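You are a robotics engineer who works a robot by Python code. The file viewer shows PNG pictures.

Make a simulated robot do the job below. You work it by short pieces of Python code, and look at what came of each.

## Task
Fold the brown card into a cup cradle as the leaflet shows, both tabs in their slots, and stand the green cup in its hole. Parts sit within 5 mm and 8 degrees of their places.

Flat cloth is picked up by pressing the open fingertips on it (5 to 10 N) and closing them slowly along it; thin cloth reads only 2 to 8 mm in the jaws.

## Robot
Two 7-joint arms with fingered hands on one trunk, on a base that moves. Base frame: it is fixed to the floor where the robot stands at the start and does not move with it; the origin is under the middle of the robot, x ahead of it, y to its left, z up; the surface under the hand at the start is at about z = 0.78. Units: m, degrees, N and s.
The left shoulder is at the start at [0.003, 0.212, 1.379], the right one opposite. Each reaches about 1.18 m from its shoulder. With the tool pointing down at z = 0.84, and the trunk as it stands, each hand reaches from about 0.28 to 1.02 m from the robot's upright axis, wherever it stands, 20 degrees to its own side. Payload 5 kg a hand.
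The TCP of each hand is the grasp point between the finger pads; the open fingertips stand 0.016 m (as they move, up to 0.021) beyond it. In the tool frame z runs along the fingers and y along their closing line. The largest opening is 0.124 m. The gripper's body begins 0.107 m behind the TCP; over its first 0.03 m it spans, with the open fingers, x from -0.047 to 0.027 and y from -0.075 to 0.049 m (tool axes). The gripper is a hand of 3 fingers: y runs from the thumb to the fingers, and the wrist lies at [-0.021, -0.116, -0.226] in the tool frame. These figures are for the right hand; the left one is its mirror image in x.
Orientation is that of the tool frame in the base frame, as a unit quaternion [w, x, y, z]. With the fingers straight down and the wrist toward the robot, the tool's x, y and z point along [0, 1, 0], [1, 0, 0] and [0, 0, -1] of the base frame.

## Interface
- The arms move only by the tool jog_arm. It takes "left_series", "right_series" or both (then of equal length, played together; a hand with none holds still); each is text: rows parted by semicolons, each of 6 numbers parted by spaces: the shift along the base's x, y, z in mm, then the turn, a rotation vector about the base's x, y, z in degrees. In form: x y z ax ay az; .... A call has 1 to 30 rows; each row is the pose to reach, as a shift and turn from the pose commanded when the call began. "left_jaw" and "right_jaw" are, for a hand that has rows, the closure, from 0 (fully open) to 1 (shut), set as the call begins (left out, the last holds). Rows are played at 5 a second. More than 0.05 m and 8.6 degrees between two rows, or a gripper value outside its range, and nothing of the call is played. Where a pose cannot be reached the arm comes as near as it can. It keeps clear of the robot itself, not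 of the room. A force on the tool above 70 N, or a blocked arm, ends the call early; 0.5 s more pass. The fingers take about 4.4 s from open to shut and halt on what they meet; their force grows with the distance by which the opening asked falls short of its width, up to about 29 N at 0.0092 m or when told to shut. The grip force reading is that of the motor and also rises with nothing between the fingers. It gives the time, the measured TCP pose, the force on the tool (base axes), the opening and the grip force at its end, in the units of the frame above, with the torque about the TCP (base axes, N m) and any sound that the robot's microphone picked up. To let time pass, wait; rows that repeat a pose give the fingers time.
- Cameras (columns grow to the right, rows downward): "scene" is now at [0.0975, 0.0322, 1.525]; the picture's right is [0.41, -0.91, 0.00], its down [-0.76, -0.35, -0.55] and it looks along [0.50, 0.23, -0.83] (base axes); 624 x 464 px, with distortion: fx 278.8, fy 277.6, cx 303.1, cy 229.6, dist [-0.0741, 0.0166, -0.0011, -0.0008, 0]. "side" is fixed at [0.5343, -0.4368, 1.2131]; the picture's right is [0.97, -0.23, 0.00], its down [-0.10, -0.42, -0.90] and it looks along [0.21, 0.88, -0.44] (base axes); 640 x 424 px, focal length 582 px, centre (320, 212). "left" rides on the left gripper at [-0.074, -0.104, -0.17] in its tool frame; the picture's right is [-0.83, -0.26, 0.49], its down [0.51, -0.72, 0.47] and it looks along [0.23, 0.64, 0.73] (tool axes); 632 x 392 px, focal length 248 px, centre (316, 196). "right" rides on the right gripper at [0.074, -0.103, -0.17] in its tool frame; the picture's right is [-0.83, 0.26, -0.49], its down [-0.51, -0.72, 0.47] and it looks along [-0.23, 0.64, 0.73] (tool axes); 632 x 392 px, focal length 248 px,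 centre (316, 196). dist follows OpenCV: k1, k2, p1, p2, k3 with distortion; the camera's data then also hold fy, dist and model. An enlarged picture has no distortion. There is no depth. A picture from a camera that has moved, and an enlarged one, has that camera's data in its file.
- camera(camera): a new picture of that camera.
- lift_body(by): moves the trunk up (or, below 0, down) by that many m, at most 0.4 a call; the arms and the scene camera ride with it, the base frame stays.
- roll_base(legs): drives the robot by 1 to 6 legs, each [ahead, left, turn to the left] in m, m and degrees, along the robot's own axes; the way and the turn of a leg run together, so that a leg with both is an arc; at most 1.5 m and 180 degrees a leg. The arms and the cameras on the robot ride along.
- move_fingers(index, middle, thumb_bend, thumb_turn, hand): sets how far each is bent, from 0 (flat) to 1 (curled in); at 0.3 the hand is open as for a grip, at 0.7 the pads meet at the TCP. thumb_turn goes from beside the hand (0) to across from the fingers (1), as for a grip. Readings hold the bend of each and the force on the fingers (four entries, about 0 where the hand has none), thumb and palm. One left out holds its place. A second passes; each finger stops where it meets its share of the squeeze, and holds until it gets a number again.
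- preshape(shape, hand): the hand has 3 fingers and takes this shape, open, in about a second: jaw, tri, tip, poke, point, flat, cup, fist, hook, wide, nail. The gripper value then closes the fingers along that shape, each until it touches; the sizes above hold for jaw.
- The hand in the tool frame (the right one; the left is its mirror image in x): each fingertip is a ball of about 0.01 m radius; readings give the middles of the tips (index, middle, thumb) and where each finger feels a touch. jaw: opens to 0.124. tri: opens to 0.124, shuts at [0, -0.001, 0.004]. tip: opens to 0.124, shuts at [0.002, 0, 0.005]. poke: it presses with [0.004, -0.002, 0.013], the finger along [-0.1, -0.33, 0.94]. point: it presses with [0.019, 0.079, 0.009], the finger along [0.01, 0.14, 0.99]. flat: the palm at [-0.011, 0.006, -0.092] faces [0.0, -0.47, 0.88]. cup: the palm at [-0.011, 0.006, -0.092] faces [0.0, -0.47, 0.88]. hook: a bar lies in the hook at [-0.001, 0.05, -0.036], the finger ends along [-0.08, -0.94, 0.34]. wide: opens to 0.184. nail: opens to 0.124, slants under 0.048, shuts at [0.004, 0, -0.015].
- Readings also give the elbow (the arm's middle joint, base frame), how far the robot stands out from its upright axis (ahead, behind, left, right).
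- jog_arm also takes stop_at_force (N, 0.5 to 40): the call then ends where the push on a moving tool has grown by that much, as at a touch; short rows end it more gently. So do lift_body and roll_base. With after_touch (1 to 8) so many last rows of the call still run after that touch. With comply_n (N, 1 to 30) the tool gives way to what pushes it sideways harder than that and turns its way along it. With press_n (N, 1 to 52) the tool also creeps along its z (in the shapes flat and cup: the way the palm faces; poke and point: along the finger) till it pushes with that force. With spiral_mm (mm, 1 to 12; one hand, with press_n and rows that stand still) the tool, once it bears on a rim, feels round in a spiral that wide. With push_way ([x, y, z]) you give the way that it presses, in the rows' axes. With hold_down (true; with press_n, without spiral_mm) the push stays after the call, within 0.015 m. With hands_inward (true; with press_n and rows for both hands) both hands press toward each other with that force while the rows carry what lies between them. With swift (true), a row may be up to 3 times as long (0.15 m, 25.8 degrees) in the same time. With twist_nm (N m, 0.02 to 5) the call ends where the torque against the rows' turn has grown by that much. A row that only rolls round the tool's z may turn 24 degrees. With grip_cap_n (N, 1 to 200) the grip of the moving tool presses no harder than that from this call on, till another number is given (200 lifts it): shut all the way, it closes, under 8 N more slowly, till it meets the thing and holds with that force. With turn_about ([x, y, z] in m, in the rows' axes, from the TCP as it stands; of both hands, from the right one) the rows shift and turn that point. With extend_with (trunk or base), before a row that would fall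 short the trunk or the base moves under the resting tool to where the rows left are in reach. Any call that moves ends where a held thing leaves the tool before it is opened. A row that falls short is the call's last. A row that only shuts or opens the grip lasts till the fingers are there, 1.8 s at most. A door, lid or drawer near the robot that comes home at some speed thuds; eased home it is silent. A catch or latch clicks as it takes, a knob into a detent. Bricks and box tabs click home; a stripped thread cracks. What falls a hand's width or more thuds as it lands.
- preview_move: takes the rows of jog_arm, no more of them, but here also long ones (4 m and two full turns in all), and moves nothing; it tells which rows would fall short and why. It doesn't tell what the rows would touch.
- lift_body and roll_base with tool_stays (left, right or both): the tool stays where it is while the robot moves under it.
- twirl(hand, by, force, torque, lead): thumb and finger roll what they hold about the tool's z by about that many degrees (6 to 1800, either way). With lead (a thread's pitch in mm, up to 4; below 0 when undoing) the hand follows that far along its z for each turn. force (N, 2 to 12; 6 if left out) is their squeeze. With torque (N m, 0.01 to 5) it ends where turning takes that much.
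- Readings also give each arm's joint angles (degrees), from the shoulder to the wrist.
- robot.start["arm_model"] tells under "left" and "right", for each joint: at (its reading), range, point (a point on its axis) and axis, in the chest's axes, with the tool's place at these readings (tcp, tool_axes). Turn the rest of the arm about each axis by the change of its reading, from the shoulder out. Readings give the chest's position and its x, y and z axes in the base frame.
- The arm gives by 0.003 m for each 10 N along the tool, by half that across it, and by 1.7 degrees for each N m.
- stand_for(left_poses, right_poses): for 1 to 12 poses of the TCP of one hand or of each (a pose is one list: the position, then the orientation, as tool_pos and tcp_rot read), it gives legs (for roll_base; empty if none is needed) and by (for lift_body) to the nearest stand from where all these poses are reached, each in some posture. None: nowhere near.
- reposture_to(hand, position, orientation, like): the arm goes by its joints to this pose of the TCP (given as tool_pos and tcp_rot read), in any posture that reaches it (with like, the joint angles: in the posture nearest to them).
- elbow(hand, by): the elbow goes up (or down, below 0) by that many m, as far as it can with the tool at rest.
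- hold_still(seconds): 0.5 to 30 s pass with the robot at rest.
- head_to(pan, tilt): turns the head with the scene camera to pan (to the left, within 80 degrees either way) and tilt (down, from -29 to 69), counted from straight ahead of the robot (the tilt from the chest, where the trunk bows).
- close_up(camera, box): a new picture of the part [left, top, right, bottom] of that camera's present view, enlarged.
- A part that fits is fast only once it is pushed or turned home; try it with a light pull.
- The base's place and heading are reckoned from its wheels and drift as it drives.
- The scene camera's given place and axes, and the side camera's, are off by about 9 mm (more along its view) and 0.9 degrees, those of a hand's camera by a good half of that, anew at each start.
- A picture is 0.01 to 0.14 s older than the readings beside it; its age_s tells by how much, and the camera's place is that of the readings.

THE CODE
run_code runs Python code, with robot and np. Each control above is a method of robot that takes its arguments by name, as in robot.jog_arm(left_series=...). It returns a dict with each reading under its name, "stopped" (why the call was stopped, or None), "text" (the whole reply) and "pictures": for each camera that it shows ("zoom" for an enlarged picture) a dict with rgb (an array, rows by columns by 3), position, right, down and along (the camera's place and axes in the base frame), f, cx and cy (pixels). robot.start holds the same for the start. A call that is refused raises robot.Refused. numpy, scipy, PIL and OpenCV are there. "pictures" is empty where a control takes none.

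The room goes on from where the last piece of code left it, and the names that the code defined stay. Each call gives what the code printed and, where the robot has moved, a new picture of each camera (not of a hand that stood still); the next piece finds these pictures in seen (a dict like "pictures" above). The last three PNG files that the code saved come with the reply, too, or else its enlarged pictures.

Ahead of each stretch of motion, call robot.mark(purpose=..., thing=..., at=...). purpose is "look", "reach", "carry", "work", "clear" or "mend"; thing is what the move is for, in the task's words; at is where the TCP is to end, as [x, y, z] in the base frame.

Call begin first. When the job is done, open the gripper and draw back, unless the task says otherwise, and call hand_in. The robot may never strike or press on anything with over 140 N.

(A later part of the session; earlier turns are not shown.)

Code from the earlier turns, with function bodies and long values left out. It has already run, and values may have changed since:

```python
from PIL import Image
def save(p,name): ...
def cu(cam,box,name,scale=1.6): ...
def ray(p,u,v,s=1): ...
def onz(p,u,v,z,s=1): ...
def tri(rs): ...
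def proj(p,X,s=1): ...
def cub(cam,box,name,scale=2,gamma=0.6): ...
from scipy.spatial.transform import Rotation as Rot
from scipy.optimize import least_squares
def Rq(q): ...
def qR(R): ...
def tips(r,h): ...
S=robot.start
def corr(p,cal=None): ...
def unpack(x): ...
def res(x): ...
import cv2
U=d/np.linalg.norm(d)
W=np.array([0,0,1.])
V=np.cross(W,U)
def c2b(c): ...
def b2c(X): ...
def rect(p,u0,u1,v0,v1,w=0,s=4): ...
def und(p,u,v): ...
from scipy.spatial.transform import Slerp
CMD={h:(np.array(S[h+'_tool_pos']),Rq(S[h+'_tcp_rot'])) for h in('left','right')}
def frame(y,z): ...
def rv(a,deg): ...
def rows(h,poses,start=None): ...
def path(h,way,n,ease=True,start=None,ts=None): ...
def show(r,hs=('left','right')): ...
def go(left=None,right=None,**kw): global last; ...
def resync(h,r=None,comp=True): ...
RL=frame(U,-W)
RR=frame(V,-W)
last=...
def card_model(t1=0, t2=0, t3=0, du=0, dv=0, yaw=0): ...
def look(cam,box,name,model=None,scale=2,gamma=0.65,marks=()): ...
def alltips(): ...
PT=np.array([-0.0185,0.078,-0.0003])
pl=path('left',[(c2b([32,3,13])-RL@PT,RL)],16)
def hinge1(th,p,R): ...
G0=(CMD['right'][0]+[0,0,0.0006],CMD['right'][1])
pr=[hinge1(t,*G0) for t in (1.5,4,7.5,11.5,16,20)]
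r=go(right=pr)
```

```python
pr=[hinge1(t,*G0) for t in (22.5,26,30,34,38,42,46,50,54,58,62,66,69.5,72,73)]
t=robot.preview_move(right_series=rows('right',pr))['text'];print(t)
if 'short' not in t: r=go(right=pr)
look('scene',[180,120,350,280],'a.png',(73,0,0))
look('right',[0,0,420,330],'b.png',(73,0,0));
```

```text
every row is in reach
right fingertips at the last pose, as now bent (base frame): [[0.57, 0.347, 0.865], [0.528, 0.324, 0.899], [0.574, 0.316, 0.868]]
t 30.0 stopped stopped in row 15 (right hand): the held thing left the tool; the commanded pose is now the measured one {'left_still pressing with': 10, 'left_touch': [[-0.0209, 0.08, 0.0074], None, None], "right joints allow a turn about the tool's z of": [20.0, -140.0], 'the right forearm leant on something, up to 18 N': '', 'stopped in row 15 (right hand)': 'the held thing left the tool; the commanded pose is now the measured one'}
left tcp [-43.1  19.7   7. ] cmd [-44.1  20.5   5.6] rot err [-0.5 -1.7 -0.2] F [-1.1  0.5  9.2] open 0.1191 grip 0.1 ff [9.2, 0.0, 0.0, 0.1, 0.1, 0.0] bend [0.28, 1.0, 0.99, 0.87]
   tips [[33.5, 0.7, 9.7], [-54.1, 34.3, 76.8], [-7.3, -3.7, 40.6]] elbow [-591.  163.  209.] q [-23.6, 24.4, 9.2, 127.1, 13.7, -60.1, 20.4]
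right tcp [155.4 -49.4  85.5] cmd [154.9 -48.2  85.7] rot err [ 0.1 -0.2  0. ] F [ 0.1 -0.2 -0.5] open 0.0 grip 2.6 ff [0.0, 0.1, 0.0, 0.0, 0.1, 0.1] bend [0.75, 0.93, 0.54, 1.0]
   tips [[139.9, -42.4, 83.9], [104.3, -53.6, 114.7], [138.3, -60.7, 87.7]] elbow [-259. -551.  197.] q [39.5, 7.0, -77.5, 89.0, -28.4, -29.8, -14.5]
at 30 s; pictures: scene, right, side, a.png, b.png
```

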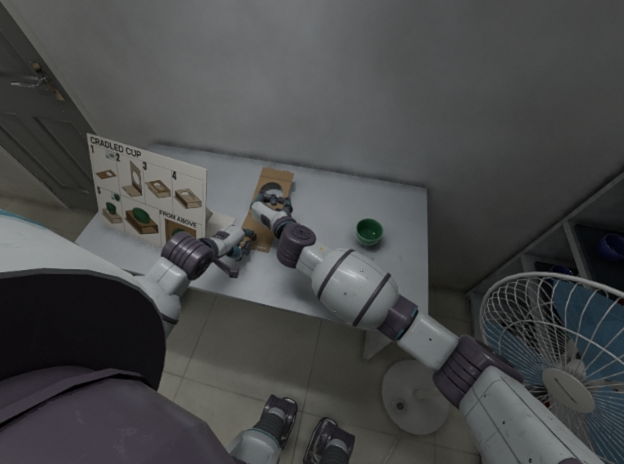

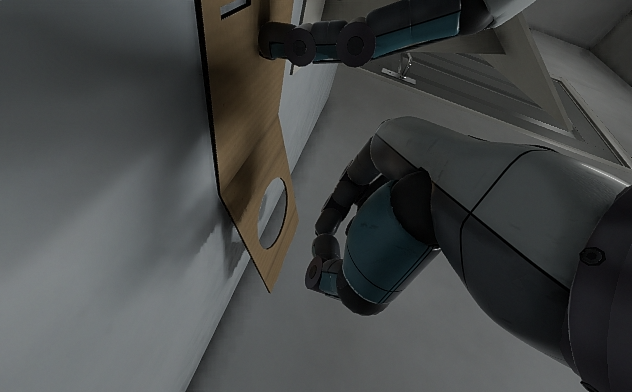

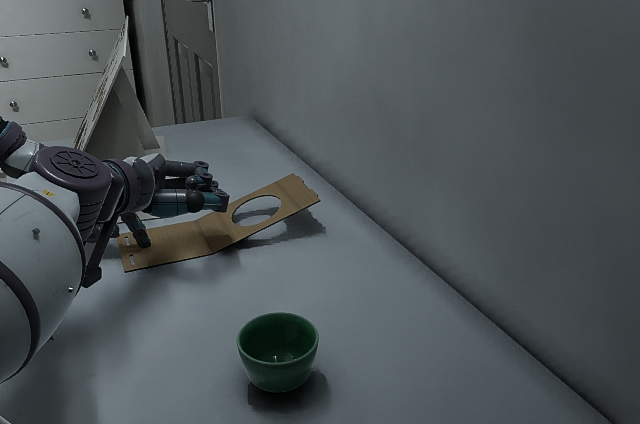

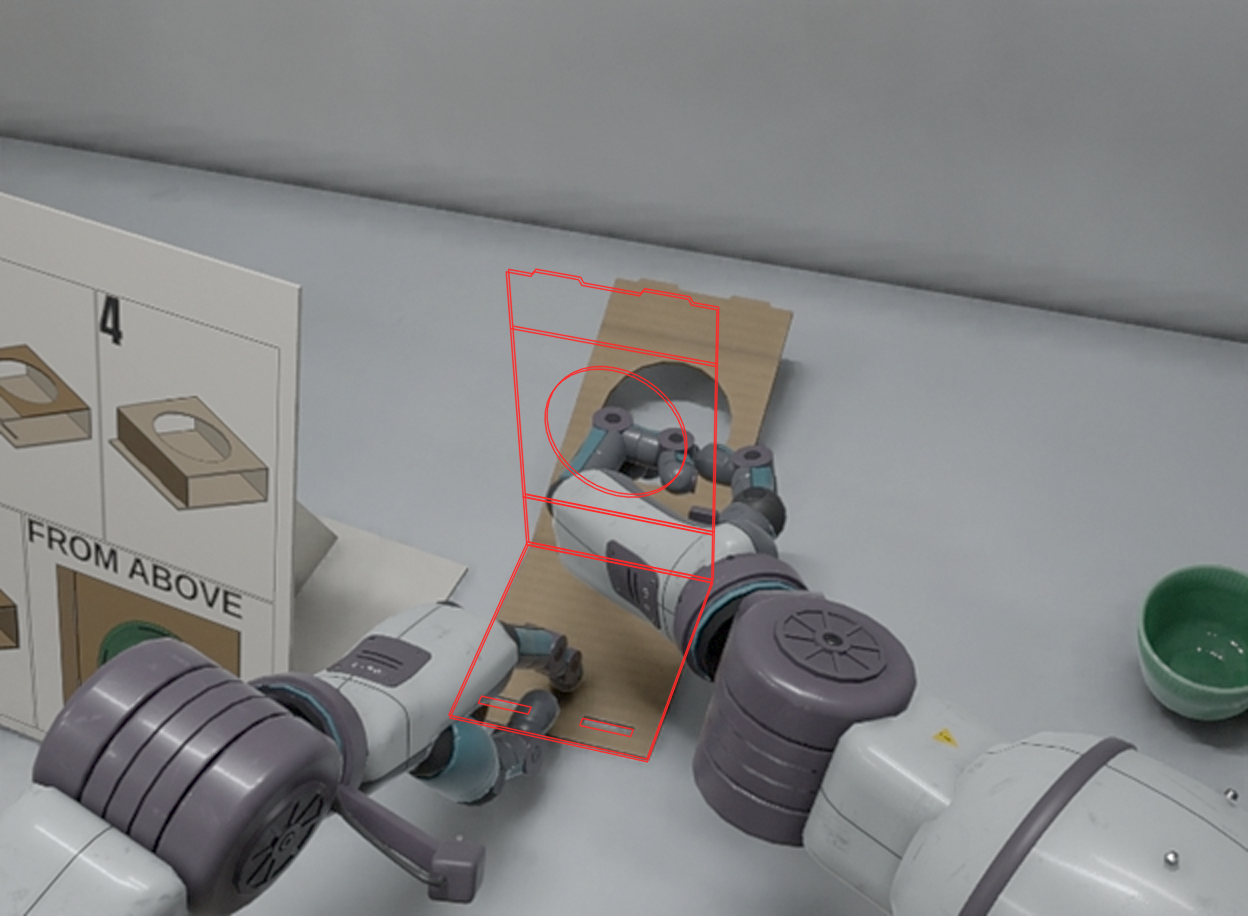

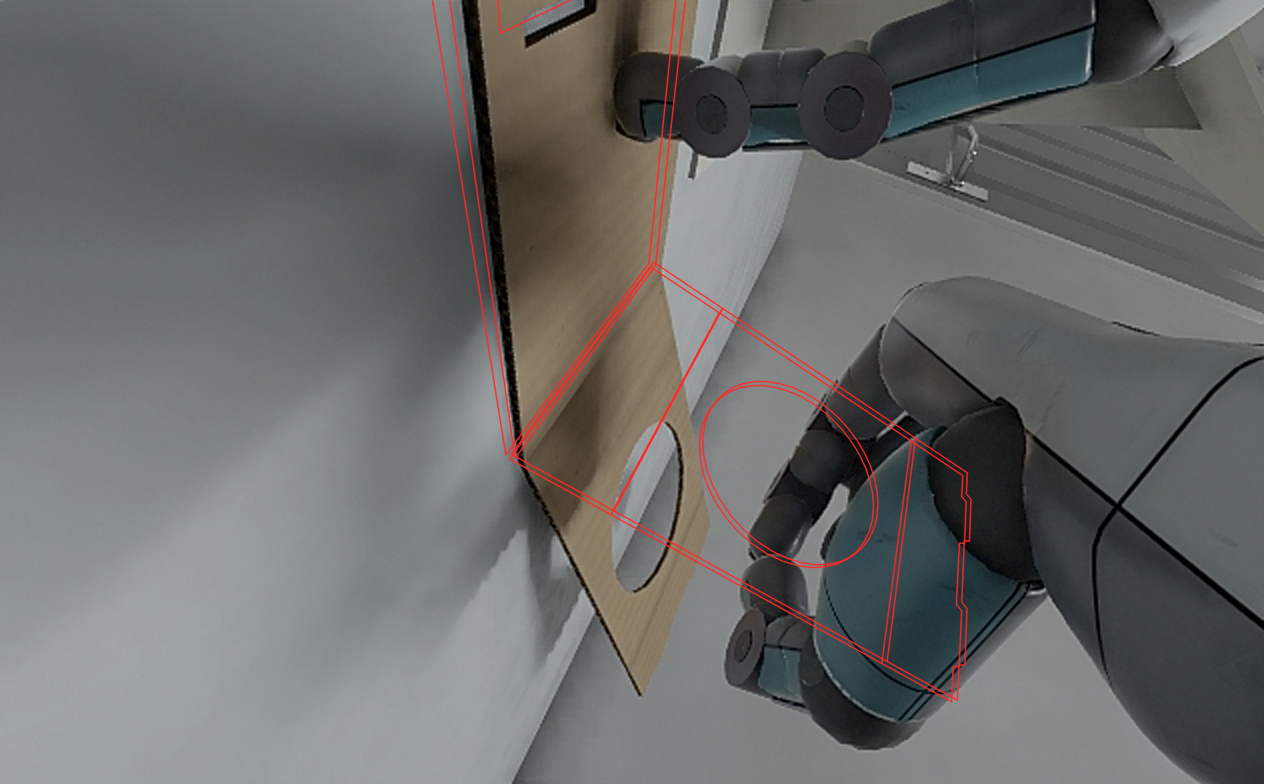

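```python
CMD['right']=(np.array(last['right_tool_pos']),Rq(last['right_tcp_rot']))
print(last['text'])
a=S['pictures']['scene']['rgb'];b=seen['scene']['rgb']
crop=lambda x:cv2.resize((255*(np.asarray(x)[180:464,330:624]/255.)**0.7).astype('uint8'),None,fx=2.4,fy=2.4,interpolation=cv2.INTER_CUBIC)
Image.fromarray(np.hstack([crop(a),crop(b)])).save('a.png')
pf=look('scene',[370,240,624,464],'b.png')
def shift(a,b,box):
    l,t,r_,bt=box;g=lambda x:np.asarray(x)[t:bt,l:r_].mean(2).astype('f4')
    return np.round(cv2.phaseCorrelate(g(a),g(b),cv2.createHanningWindow((r_-l,bt-t),cv2.CV_32F))[0],2)
print('fan',shift(a,b,(540,265,624,345)),'fanbase',shift(a,b,(378,360,450,440)),'cup',shift(S['pictures']['side']['rgb'],seen['side']['rgb'],(225,300,335,400)),'shelf',shift(a,b,(560,190,624,265)))
look('side',[180,150,340,280],'c.png',(17,0,0));
```

```text
clock: 30.0
left_tool_pos: [0.3793, 0.3693, 0.7887]
left_tcp_rot: [0.013, 0.643, 0.766, 0.009]
left_force: [-1.2, 0.3, 9.2]
left_still pressing with: 10
left_ft_torque: [-0.07, -0.78, -0.04]
left_opening: 0.1191
left_grip_force: 0.1
left_shape: point
left_bend: [0.28, 1.0, 0.99, 0.87]
left_finger forces: [9.2, 0.0, 0.0, 0.1, 0.1, 0.0]
left_fingertips: [[-0.0187, 0.0768, -0.0002], [0.014, -0.0089, -0.0702], [-0.0235, 0.0369, -0.0323]]
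left_touch: [[-0.0209, 0.08, 0.0074], -, -]
left_joint angles: [-23.6, 24.4, 9.2, 127.1, 13.7, -60.1, 20.4]
left_elbow: [-0.1858, 0.4137, 0.9905]
right_tool_pos: [0.5869, 0.3364, 0.8672]
right_tcp_rot: [0.594, -0.071, 0.8, 0.054]
right_force: [0.1, -0.2, -0.5]
right_ft_torque: [-0.04, 0.02, 0.04]
right_opening: 0.0
right_grip_force: 2.6
right_shape: nail
right_bend: [0.75, 0.93, 0.54, 1.0]
right_finger forces: [0.0, 0.1, 0.0, 0.0, 0.1, 0.1]
right_fingertips: [[0.006, 0.007, -0.0143], [-0.0132, -0.0041, -0.0573], [0.0029, -0.0113, -0.017]]
right_joint angles: [39.5, 7.0, -77.5, 89.0, -28.4, -29.8, -14.5]
right_elbow: [0.2682, -0.231, 0.9786]
right joints allow a turn about the tool's z of: [20.0, -140.0]
the right forearm leant on something, up to 18 N
trunk travel left (down, up): [-0.564, 0.0]
robot x, y, heading: [0.0004, -0.003, -0.2]
stands out: [0.592, 0.26, 0.494, 0.311]
chest position: [-0.0177, -0.0003, 1.381]
chest axes: [[0.9933, 0.0, -0.1158], [0.0, 1.0, 0.0004], [0.1158, -0.0004, 0.9933]]
head pan, tilt: [24.5, 56.5]
stopped in row 15 (right hand): the held thing left the tool; the commanded pose is now the measured one
fan [-0.25 -1.35] fanbase [ 0.19 -0.62] cup [ 0.02 -0.06] shelf [-0.27  0.36]
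at 30 s; pictures: a.png, b.png, c.png
```

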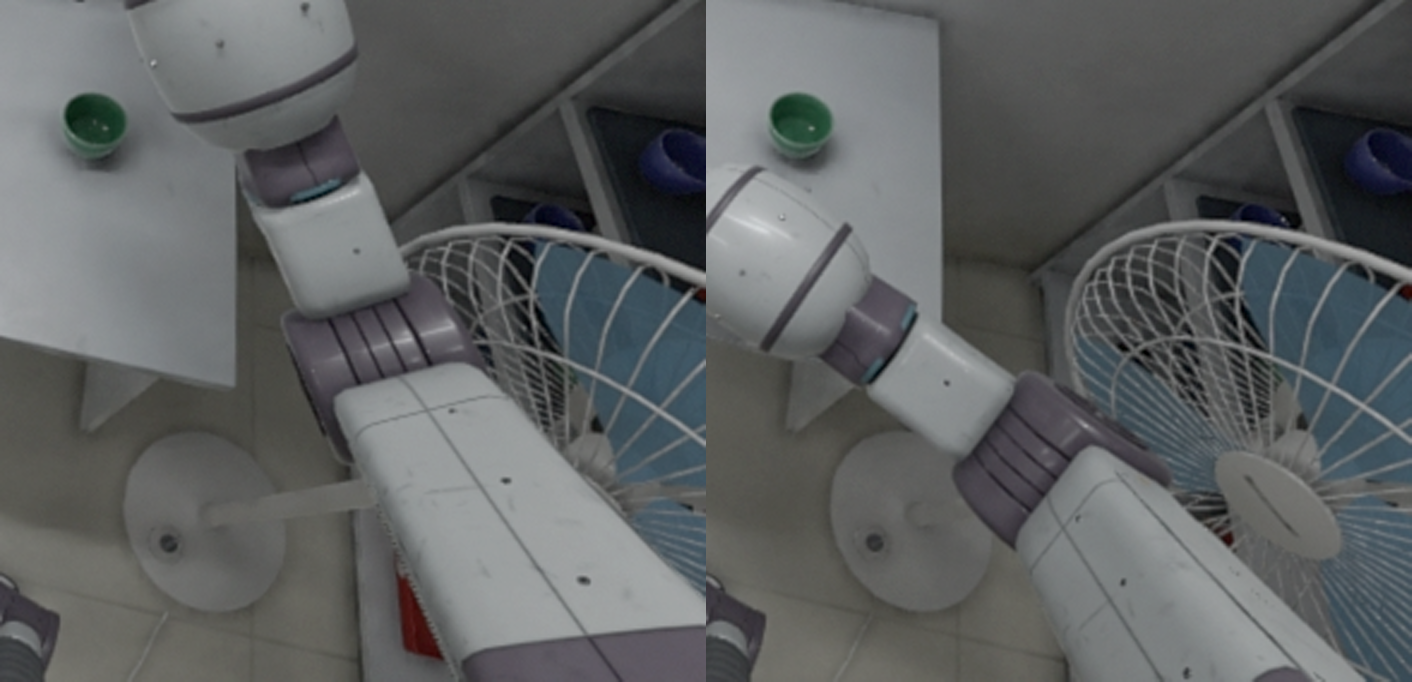

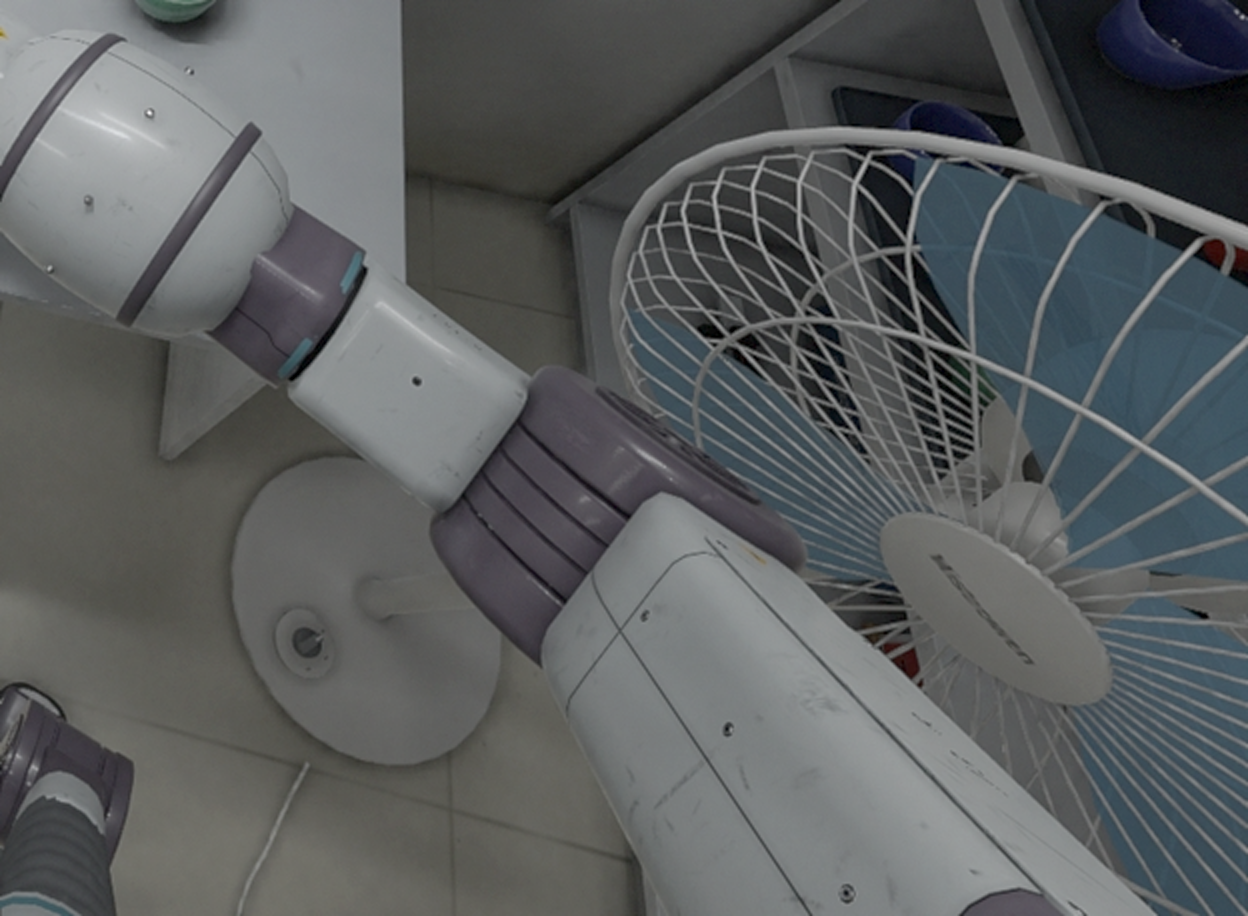

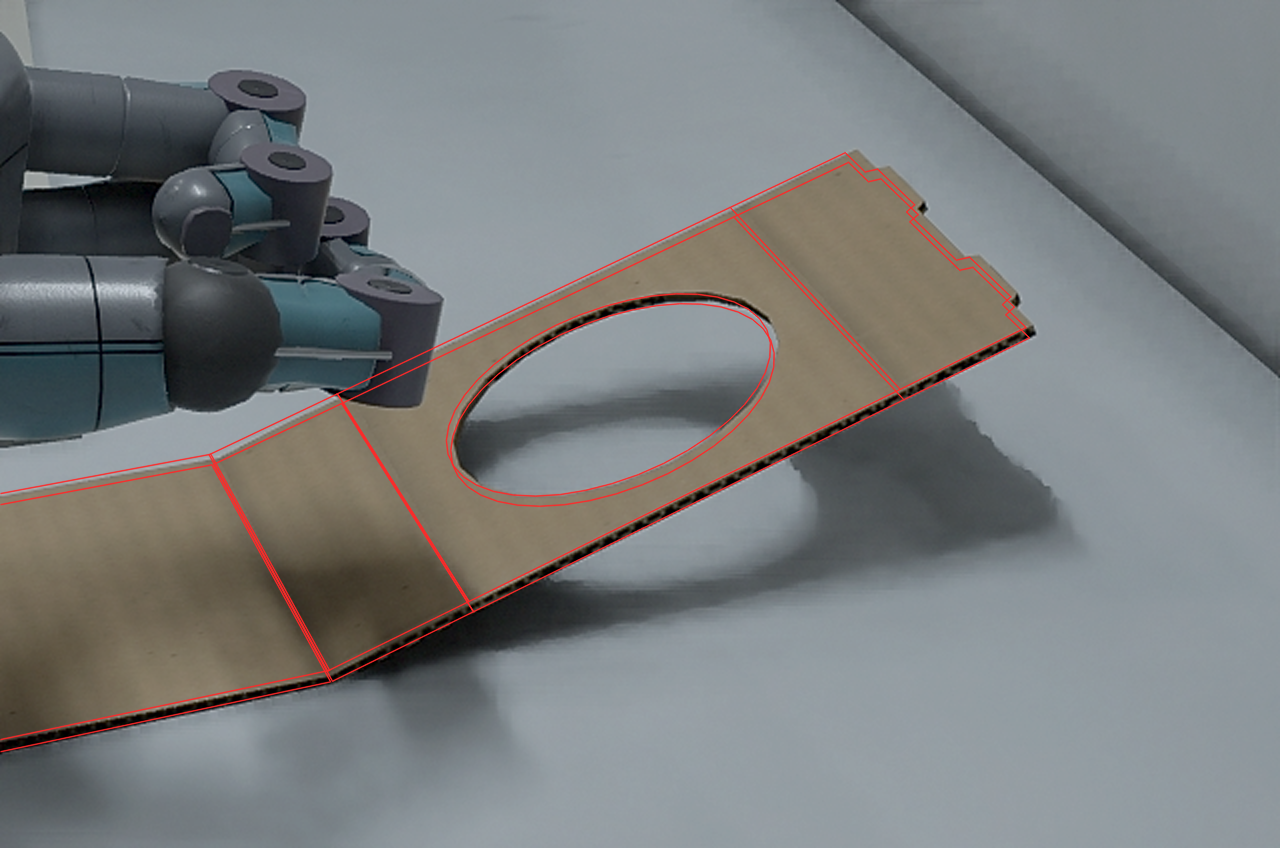

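```python
pole=onz(pf,372,605,0.03,2);print('pole',pole)
ring=[(612,310),(625,240),(680,170),(780,135),(880,132),(1000,152),(1120,185),(1245,227),(625,385)]
badge=[(882,545),(915,513),(1000,535),(1080,610),(1111,680),(1075,705),(990,675),(915,610)]
def rf(x):
    C=x[:3];n=np.array([np.cos(x[3])*np.cos(x[4]),np.sin(x[3])*np.cos(x[4]),np.sin(x[4])]);out=[]
    for pts_,c,rr in((ring,C,x[5]),(badge,C+n*x[6],x[7])):
        for uv in pts_:
            o,d=ray(pf,*uv,2);X=o+d*((c-o)@n)/(d@n);out.append((np.linalg.norm(X-c)-rr)/0.003)
    out.append(((pole-C)[0]*n[1]-(pole-C)[1]*n[0])/0.005);out.append(x[4]/0.15);out.append(((C-pole)[:2]@n[:2]-0.08)/0.05)
    return out
s=least_squares(rf,[0.3,-0.4,1.0,2.2,0,0.2,0.06,0.04]);print(s.x,s.cost);FAN=s.x
AM=S['arm_model']
def fk(h,q,r=None):
    r=r or last;m=AM[h];T=np.eye(4);out=[]
    for i in range(7):
        a=np.array(m['axis'][i]);p=np.array(m['point'][i]);out.append((T[:3,:3]@p+T[:3,3],T[:3,:3]@a))
        Q=rv(a/np.linalg.norm(a),q[i]-m['at'][i]);A=np.eye(4);A[:3,:3]=Q;A[:3,3]=p-Q@p;T=T@A
    Rc=np.array(r['chest axes']).T;pc=np.array(r['chest position'])
    return [(pc+Rc@p,Rc@a) for p,a in out],pc+Rc@(T[:3,:3]@m['tcp']+T[:3,3]),Rc@T[:3,:3]@np.array(m['tool_axes']).T
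n=np.array([np.cos(FAN[3])*np.cos(FAN[4]),np.sin(FAN[3])*np.cos(FAN[4]),np.sin(FAN[4])]);FN=n
for q in(S['right_joint angles'],[66.6,-2.0,-90.1,62.5,71.0,-36.9,-44.2],last['right_joint angles']):
    J,p,R=fk('right',q);e_=J[3][0];d=e_-FAN[:3]
    print('elbow',e_,'axis',J[3][1],'wrist',J[5][0],'tcp',p,'fan axial',d@n,'radial',np.linalg.norm(d-n*(d@n)))
```

```text
pole [ 0.3664 -0.4408  0.03  ]
[ 0.3057 -0.3859  1.0318  2.4052 -0.0233  0.2064  0.4191  0.5353] 0.15607407741741622
elbow [ 0.3354 -0.2236  1.0336] axis [ 0.4759 -0.7342  0.4842] wrist [0.5741 0.0771 1.2549] tcp [0.6902 0.0986 1.0296] fan axial 0.08687849357269489 radial 0.14023256891625197
elbow [ 0.415  -0.1594  1.1398] axis [0.5007 0.0014 0.8656] wrist [0.6072 0.2238 1.028 ] tcp [0.6438 0.3468 0.8083] fan axial 0.06863149095584213 radial 0.26493828645619805
elbow [ 0.2686 -0.2354  0.9803] axis [ 0.8059 -0.2151  0.5517] wrist [0.4007 0.1866 0.9518] tcp [0.5865 0.3376 0.8659] fan axial 0.12965812813501612 radial 0.0992246479180739
at 30 s; pictures: none, as the robot has not moved
```

```python
def rf(x):
    C=x[:3];n=np.array([np.cos(x[3])*np.cos(x[4]),np.sin(x[3])*np.cos(x[4]),np.sin(x[4])]);out=[]
    a=np.cross(n,W);a/=np.linalg.norm(a);b=np.cross(n,a);t=np.linspace(0,2*np.pi,2000)
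    for pts_,c,rr in((ring,C,x[5]),(badge,C+n*x[6],x[7])):
        X=c+rr*(np.outer(np.cos(t),a)+np.outer(np.sin(t),b))-pf['position'];X/=np.linalg.norm(X,axis=1)[:,None]
        for uv in pts_:
            o,d=ray(pf,*uv,2);out.append(np.linalg.norm(X-d,axis=1).min()/0.003)
    out.append(((pole-C)[0]*n[1]-(pole-C)[1]*n[0])/0.005);out.append(x[4]/0.3);out.append(((C-pole)[:2]@n[:2]-off)/0.005)
    return out
for off in(0.02,0.05,0.08,0.11):
    s=least_squares(rf,[0.33,-0.41,1.0,2.4,0,0.21,0.06,0.04],bounds=([0,-.7,.6,1.5,-.5,.1,.02,.02],[.7,-.1,1.3,3.2,.5,.3,.12,.08]),diff_step=1e-3);print(off,s.x,s.cost)
    x=s.x;n=np.array([np.cos(x[3])*np.cos(x[4]),np.sin(x[3])*np.cos(x[4]),np.sin(x[4])])
    for e_ in([0.3354,-0.2236,1.0336],[0.415,-0.1594,1.1398],[0.37,-0.22,1.07],[0.2686,-0.2354,0.9803]):
        d=np.array(e_)-x[:3];print('   axial %.3f radial %.3f'%(d@n,np.linalg.norm(d-n*(d@n))))
```

```text
0.02 [ 0.3483 -0.4292  0.9691  2.4362  0.0253  0.214   0.0413  0.0417] 1.595210211957737
   axial 0.145 radial 0.160
   axial 0.128 radial 0.300
   axial 0.122 radial 0.199
   axial 0.187 radial 0.096
0.05 [ 0.3309 -0.4058  0.9942  2.3914  0.022   0.2067  0.0325  0.0396] 1.3971847522378058
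   axial 0.122 radial 0.141
   axial 0.110 radial 0.277
   axial 0.100 radial 0.178
   axial 0.161 radial 0.084
0.08 [ 0.3153 -0.3815  1.021   2.3577  0.0247  0.1972  0.0261  0.0374] 3.0474911863930583
   axial 0.098 radial 0.126
   axial 0.089 radial 0.256
   axial 0.076 radial 0.160
   axial 0.135 radial 0.083
0.11 [ 0.3003 -0.3577  1.0472  2.3226  0.025   0.188   0.02    0.0353] 5.817560862697546
   axial 0.074 radial 0.118
   axial 0.069 radial 0.237
   axial 0.054 radial 0.146
   axial 0.109 radial 0.092
at 30 s; pictures: none, as the robot has not moved
```

```python
FC=np.array([0.3309,-0.4058,0.9942]);FN=np.array([np.cos(2.3914),np.sin(2.3914),0.022])
def sim(h,q,poses,wt=None):
    q=np.array(q,float);out=[];wt=np.ones(7) if wt is None else np.array(wt)
    for p,R in poses:
        for it in range(6):
            J,pc,Rc=fk(h,q)
            Jm=np.array([np.r_[np.cross(a,pc-o),a] for o,a in J]).T/wt
            er=np.r_[p-pc,Rot.from_matrix(R@Rc.T).as_rotvec()]
            q+=np.degrees(Jm.T@np.linalg.solve(Jm@Jm.T+1e-6*np.eye(6),er))/wt
        out.append(q.copy())
    return out
st=(np.array(S['right_tool_pos']),Rq(S['right_tcp_rot']))
m1=path('right',[(c2b([214.7,-75,130]),rv(W,-15)@RR),(c2b([214.7,-49.5,45]),RR)],24,start=st)
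m2=[hinge1(t,*G0) for t in (22.5,26,30,34,38,42,46,50,54,58,62,66,69.5,72,73)]
def fanax(qs): return np.array([(fk('right',q)[0][3][0]-FC)@FN for q in qs]).round(3)
a=sim('right',S['right_joint angles'],m1);print(a[-1].round(),[68.0,-9.9,-82.3,43.8,92.7,-54.8,-58.5],fanax(a))
a=sim('right',[66.6,-2.0,-90.1,62.5,71.0,-36.9,-44.2],m2);print(a[-1].round(),last['right_joint angles'],fanax(a))
a=sim('right',[64.7,-14.5,-80.1,32.7,93.1,-53.9,-67.1],[hinge1(t,*G0) for t in (1.5,4,7.5,11.5,16,20)]);print(a[-1].round(),[66.6,-2.0,-90.1,62.5,71.0,-36.9,-44.2],fanax(a))
e=np.radians(32);RS=frame(U,V*np.cos(e)-W*np.sin(e))
IT=np.array([0.002,0.059,-0.002])
def rtip(c,R=None,t=None): 
    R=RS if R is None else R;return (c2b(c)-R@(IT if t is None else t),R)
Rm=Slerp([0,1],Rot.from_matrix([CMD['right'][1],RS]))
pr=path('right',[(c2b([165,-85,105]),Rm(0.45).as_matrix()),rtip([250,-100,55],Rm(0.93).as_matrix()),rtip([268,-82,20])],28)
def arc(th,s): 
    t=np.radians(th);return [124+s*np.cos(t)+10.5*np.sin(t),-42,-1+s*np.sin(t)-10.5*np.cos(t)]
pp=[rtip([268,-60,17]),rtip([268,-42,17])]+[rtip(arc(t,145-(t-15)*0.15)) for t in range(15,110,5)]
a=sim('right',last['right_joint angles'],pr+pp);print(fanax(a))
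for q in a[::4]:
    J,p,R=fk('right',q);print(q.round(),'elbow',b2c(J[3][0]).round(),'wrist',b2c(J[5][0]).round(),'cam',b2c(p+R@[0.074,-0.103,-0.17]).round(),'thumb',b2c(p+R@[0,-0.06,0]).round())
print(robot.preview_move(right_series=rows('right',(pr+pp)[1::2]))['text'])
```

```text
[ 57. -14. -55.  43.  65. -67. -62.] [68.0, -9.9, -82.3, 43.8, 92.7, -54.8, -58.5] [0.122 0.122 0.122 0.123 0.123 0.124 0.124 0.125 0.125 0.126 0.128 0.129 0.131 0.134 0.137 0.142 0.147 0.153 0.159 0.167 0.177 0.187 0.197 0.206]
[ 40.   7. -78.  89. -28. -30. -14.] [39.5, 7.0, -77.5, 89.0, -28.4, -29.8, -14.5] [0.104 0.097 0.091 0.088 0.088 0.09  0.094 0.099 0.106 0.114 0.124 0.135 0.146 0.155 0.159]
[ 66.  -2. -90.  63.  71. -37. -45.] [66.6, -2.0, -90.1, 62.5, 71.0, -36.9, -44.2] [0.185 0.171 0.154 0.137 0.122 0.11 ]
[0.16  0.159 0.159 0.159 0.16  0.16  0.161 0.163 0.164 0.166 0.168 0.171 0.174 0.177 0.181 0.185 0.189 0.193 0.197 0.201 0.204 0.207 0.21  0.213 0.215 0.219
 0.224 0.228 0.239 0.249 0.25  0.252 0.255 0.258 0.262 0.265 0.269 0.273 0.278 0.283 0.288 0.293 0.298 0.304 0.309 0.315 0.32  0.326 0.331]
[ 39.   7. -77.  90. -27. -30. -14.] elbow [-260. -558.  199.] wrist [ -53. -167.  176.] cam [ -31. -151.   68.] thumb [ 155. -111.   86.]
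[ 39.   8. -73.  92. -18. -32.  -8.] elbow [-265. -562.  196.] wrist [ -44. -178.  202.] cam [ -39. -143.   97.] thumb [ 149. -120.   85.]
[ 37.   8. -67.  94.  -6. -35.  -0.] elbow [-273. -563.  191.] wrist [ -25. -198.  228.] cam [ -40. -137.  136.] thumb [ 141. -126.   80.]
[ 35.   7. -60.  94.   6. -36.   9.] elbow [-283. -558.  184.] wrist [   2. -225.  242.] cam [ -26. -137.  180.] thumb [ 132. -126.   75.]
[ 33.   6. -53.  91.  19. -36.  19.] elbow [-296. -549.  176.] wrist [  31. -255.  232.] cam [   3. -150.  210.] thumb [ 125. -119.   67.]
[ 31.   5. -47.  85.  32. -34.  26.] elbow [-306. -537.  169.] wrist [  56. -282.  197.] cam [  41. -173.  212.] thumb [ 125. -112.   53.]
[ 30.   3. -44.  78.  45. -32.  30.] elbow [-307. -524.  167.] wrist [  75. -300.  155.] cam [  77. -197.  196.] thumb [ 133. -107.   38.]
[ 32.  -3. -44.  67.  51. -27.  29.] elbow [-288. -480.  175.] wrist [  93. -262.  116.] cam [ 106. -164.  167.] thumb [149. -59.  14.]
[ 30.  -4. -43.  72.  43. -31.  35.] elbow [-298. -467.  170.] wrist [  84. -244.  149.] cam [  96. -146.  200.] thumb [139. -41.  47.]
[ 26.  -3. -41.  82.  36. -38.  41.] elbow [-324. -469.  158.] wrist [  56. -244.  190.] cam [  69. -146.  241.] thumb [112. -41.  88.]
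[ 22.  -2. -41.  91.  31. -42.  45.] elbow [-357. -470.  145.] wrist [  17. -244.  218.] cam [  30. -146.  269.] thumb [ 73. -41. 116.]
[ 18.  -1. -41.  98.  27. -45.  48.] elbow [-396. -472.  133.] wrist [ -29. -244.  231.] cam [ -16. -146.  282.] thumb [ 27. -41. 129.]
[ 13.  -0. -42. 104.  24. -46.  49.] elbow [-438. -475.  124.] wrist [ -75. -244.  227.] cam [ -62. -146.  279.] thumb [-19. -41. 126.]
every row is in reach
right fingertips at the last pose, as now bent (base frame): [[0.493, 0.32, 0.922], [0.49, 0.272, 0.928], [0.476, 0.313, 0.92]]
at 30 s; pictures: scene, side
```

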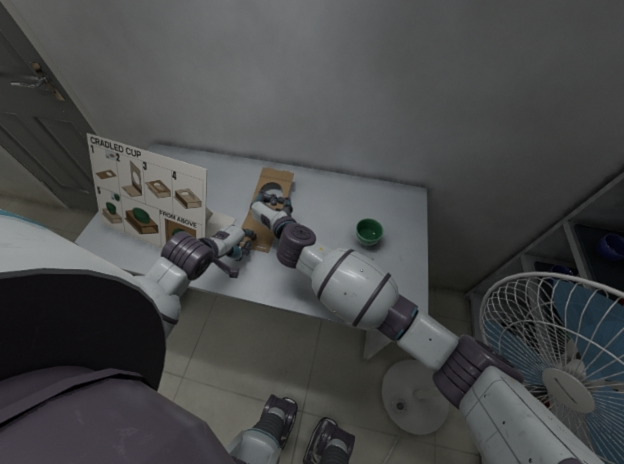

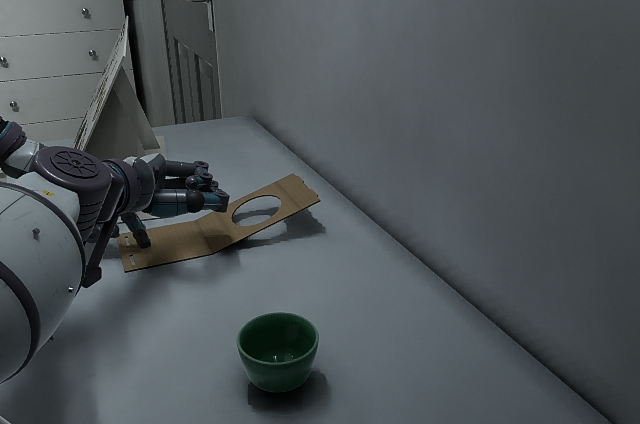

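```python
e=np.radians(38);RS=frame(U,V*np.cos(e)-W*np.sin(e))
Rm=Slerp([0,1],Rot.from_matrix([CMD['right'][1],RS]))
pr=path('right',[(c2b([170,-88,100]),Rm(0.45).as_matrix()),rtip([258,-92,50],Rm(0.93).as_matrix()),rtip([274,-74,22])],28)
a=sim('right',last['right_joint angles'],pr);print(fanax(a).min())
robot.mark(purpose='mend',thing='brown card',at=pr[-1][0].tolist())
r=go(right=pr,right_jaw=0.15,grip_cap_n=200)
print(r['right_fingertips'])
look('scene',[180,120,400,300],'a.png',None,marks=alltips())
look('right',[100,60,460,392],'b.png',(17,0,0),marks=alltips());
```

```text
0.16
t 36.7 stopped None {'left_still pressing with': 10, 'left_touch': [[-0.0199, 0.0793, 0.0073], None, None], "right joints allow a turn about the tool's z of": [130.0, -10.0]}
left tcp [-42.9  19.9   6.9] cmd [-44.1  20.5   5.6] rot err [-0.5 -1.7 -0.1] F [-1.7  0.2  9.6] open 0.1191 grip 0.1 ff [9.3, 0.0, 0.0, 0.0, 0.1, 0.1] bend [0.28, 1.0, 0.99, 0.87]
   tips [[33.8, 1.0, 9.6], [-53.9, 34.5, 76.7], [-7.1, -3.5, 40.5]] elbow [-591.  163.  209.] q [-23.5, 24.4, 9.2, 127.1, 13.7, -60.2, 20.4]
right tcp [216.8 -73.1  18.3] cmd [215.  -73.7  19.2] rot err [ 0.1 -0.   0. ] F [0.8 0.3 0.3] open 0.1058 grip 0.1 ff [0.0, 0.1, 0.0, 0.0, 0.1, 0.0] bend [0.35, 0.93, 0.37, 0.98]
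   tips [[279.1, -68.2, 15.2], [212.6, -126.4, 43.1], [152.8, -70.9, 17.1]] elbow [-281. -486.  180.] q [32.8, -1.9, -44.6, 68.9, 41.5, -32.0, 36.1]
[[0.0005, 0.0623, 0.0058], [-0.0132, -0.0041, -0.0573], [0.0004, -0.064, 0.0025]]
at 37 s; pictures: scene, right, side, a.png, b.png
```

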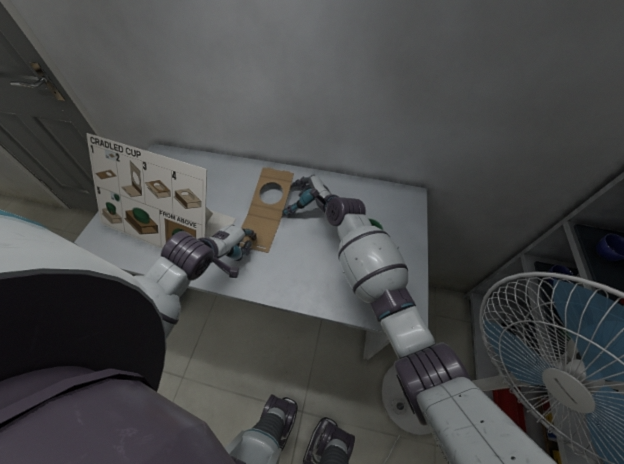

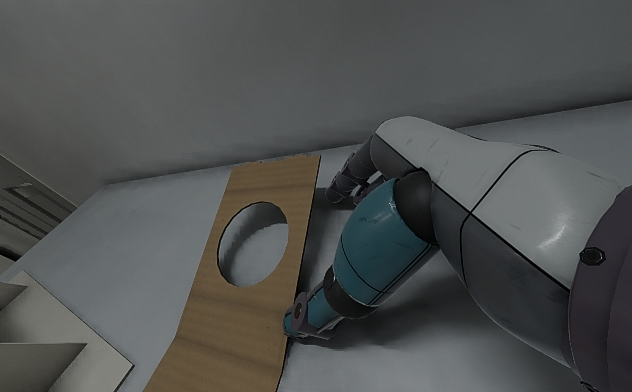

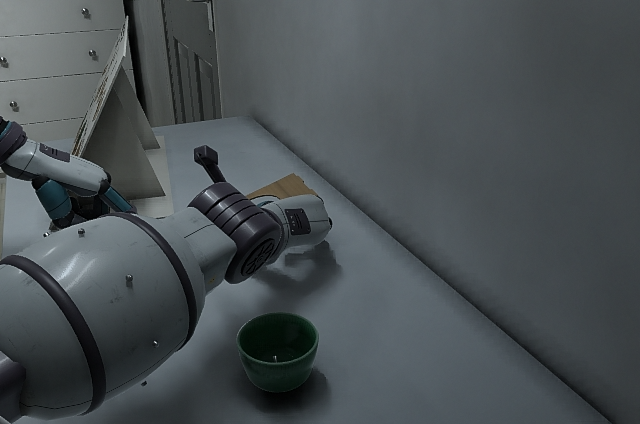

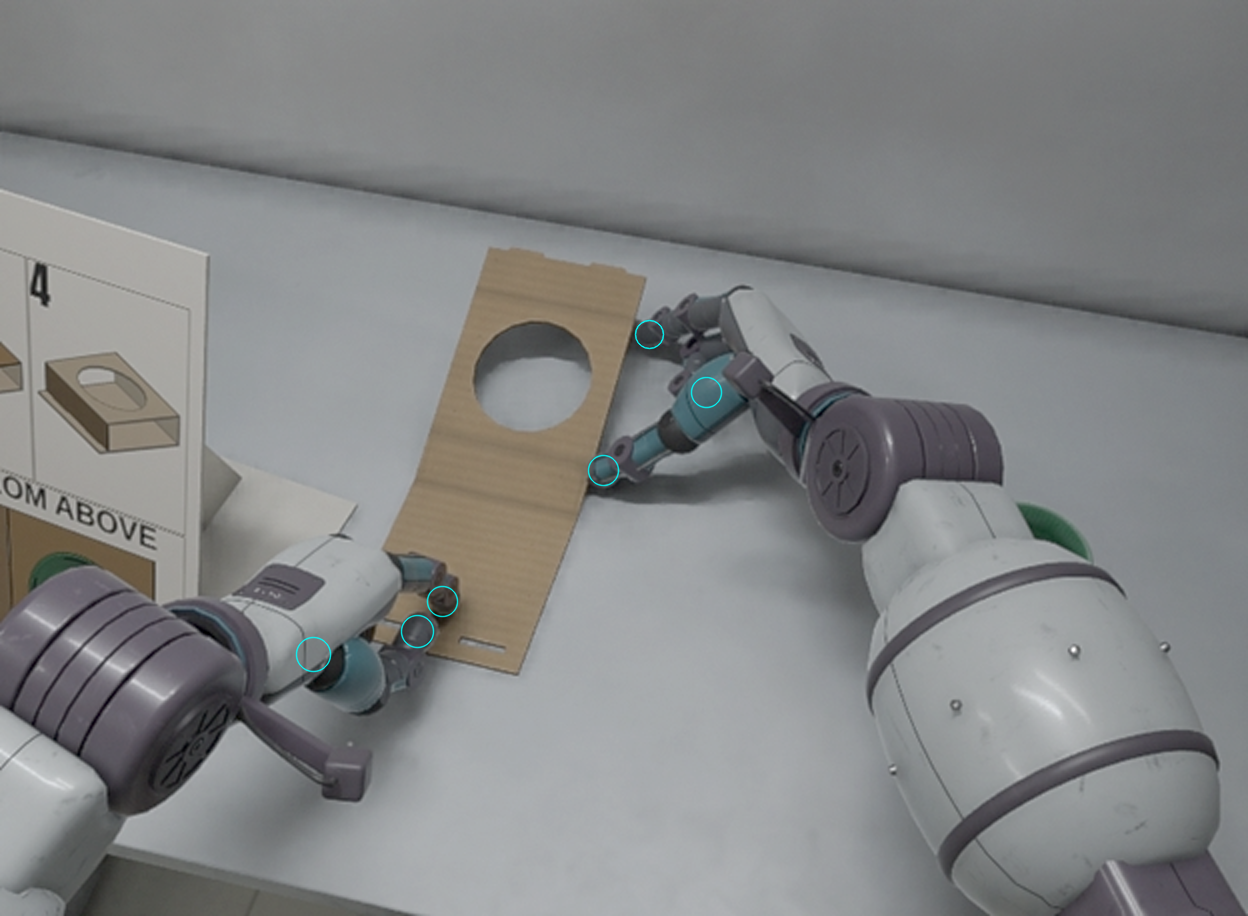

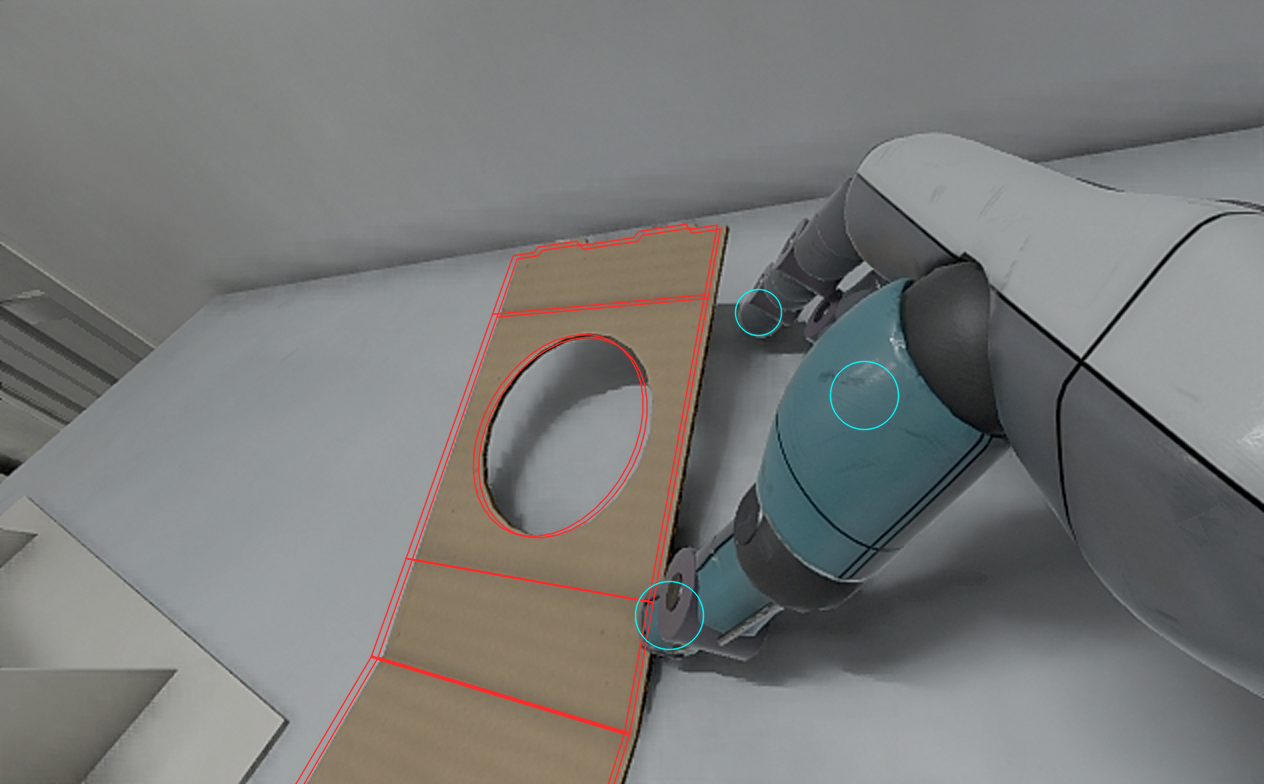

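```python
IT=np.array([0.0005,0.0623,0.0058])
def arc(th,s,v=-43):
    t=np.radians(th);e2=np.arctan(np.tan(e)*max(np.cos(t),0));o=1.5+9/np.cos(e2)+15*np.tan(e2)
    return [124+s*np.cos(t)+o*np.sin(t),v,-0.5+s*np.sin(t)-o*np.cos(t)]
sf=lambda t:143-(t-17)*0.13
pp=[rtip([271,-65,19]),rtip([268,-56,19]),rtip([267,-47,19])]+[rtip(arc(t,sf(t))) for t in (18,21,25,30,35,41,47,53,59,65,71,77,83,88,92,95)]
print(np.round([arc(t,sf(t)) for t in(18,25,95)]))
robot.mark(purpose='work',thing='brown card',at=pp[-1][0].tolist())
r=go(right=pp)
look('side',[100,100,340,300],'a.png',(95,0,0))
look('right',[0,60,460,392],'b.png',(95,0,0),marks=alltips());
look('left',[150,0,450,260],'c.png',(95,0,0),marks=alltips());
```

```text
[[267. -43.  21.]
 [262. -43.  39.]
 [123. -43. 133.]]
t 40.9 stopped None {'left_still pressing with': 10, 'left_touch': [[-0.0204, 0.0808, 0.0064], None, None], 'right_touch': [[0.003, 0.0497, -0.019], None, None], "right joints allow a turn about the tool's z of": [100.0, -280.0]}
left tcp [-42.6  19.7   6.8] cmd [-44.1  20.5   5.6] rot err [-0.5 -1.7 -0.1] F [-0.6 -0.1  9. ] open 0.1191 grip 0.0 ff [9.2, 0.0, 0.1, 0.0, 0.0, 0.0] bend [0.28, 1.0, 0.99, 0.87]
   tips [[36.0, 0.3, 9.5], [-53.6, 34.3, 76.6], [-6.8, -3.6, 40.4]] elbow [-591.  163.  209.] q [-23.5, 24.4, 9.2, 127.1, 13.7, -60.2, 20.4]
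right tcp [ 61.5 -46.  135. ] cmd [ 60.6 -47.9 135.9] rot err [ 0.1 -0.   0. ] F [0.9 0.3 0.4] open 0.104 grip 0.0 ff [0.4, 0.0, 0.0, 0.1, 0.0, 0.0] bend [0.35, 0.93, 0.37, 0.98]
   tips [[124.7, -42.3, 132.1], [57.4, -99.3, 159.8], [-2.5, -43.7, 133.8]] elbow [-379. -517.  139.] q [21.1, 3.8, -48.4, 103.6, 19.2, -49.5, 59.3]
at 41 s; pictures: scene, right, side, a.png, b.png, c.png
```

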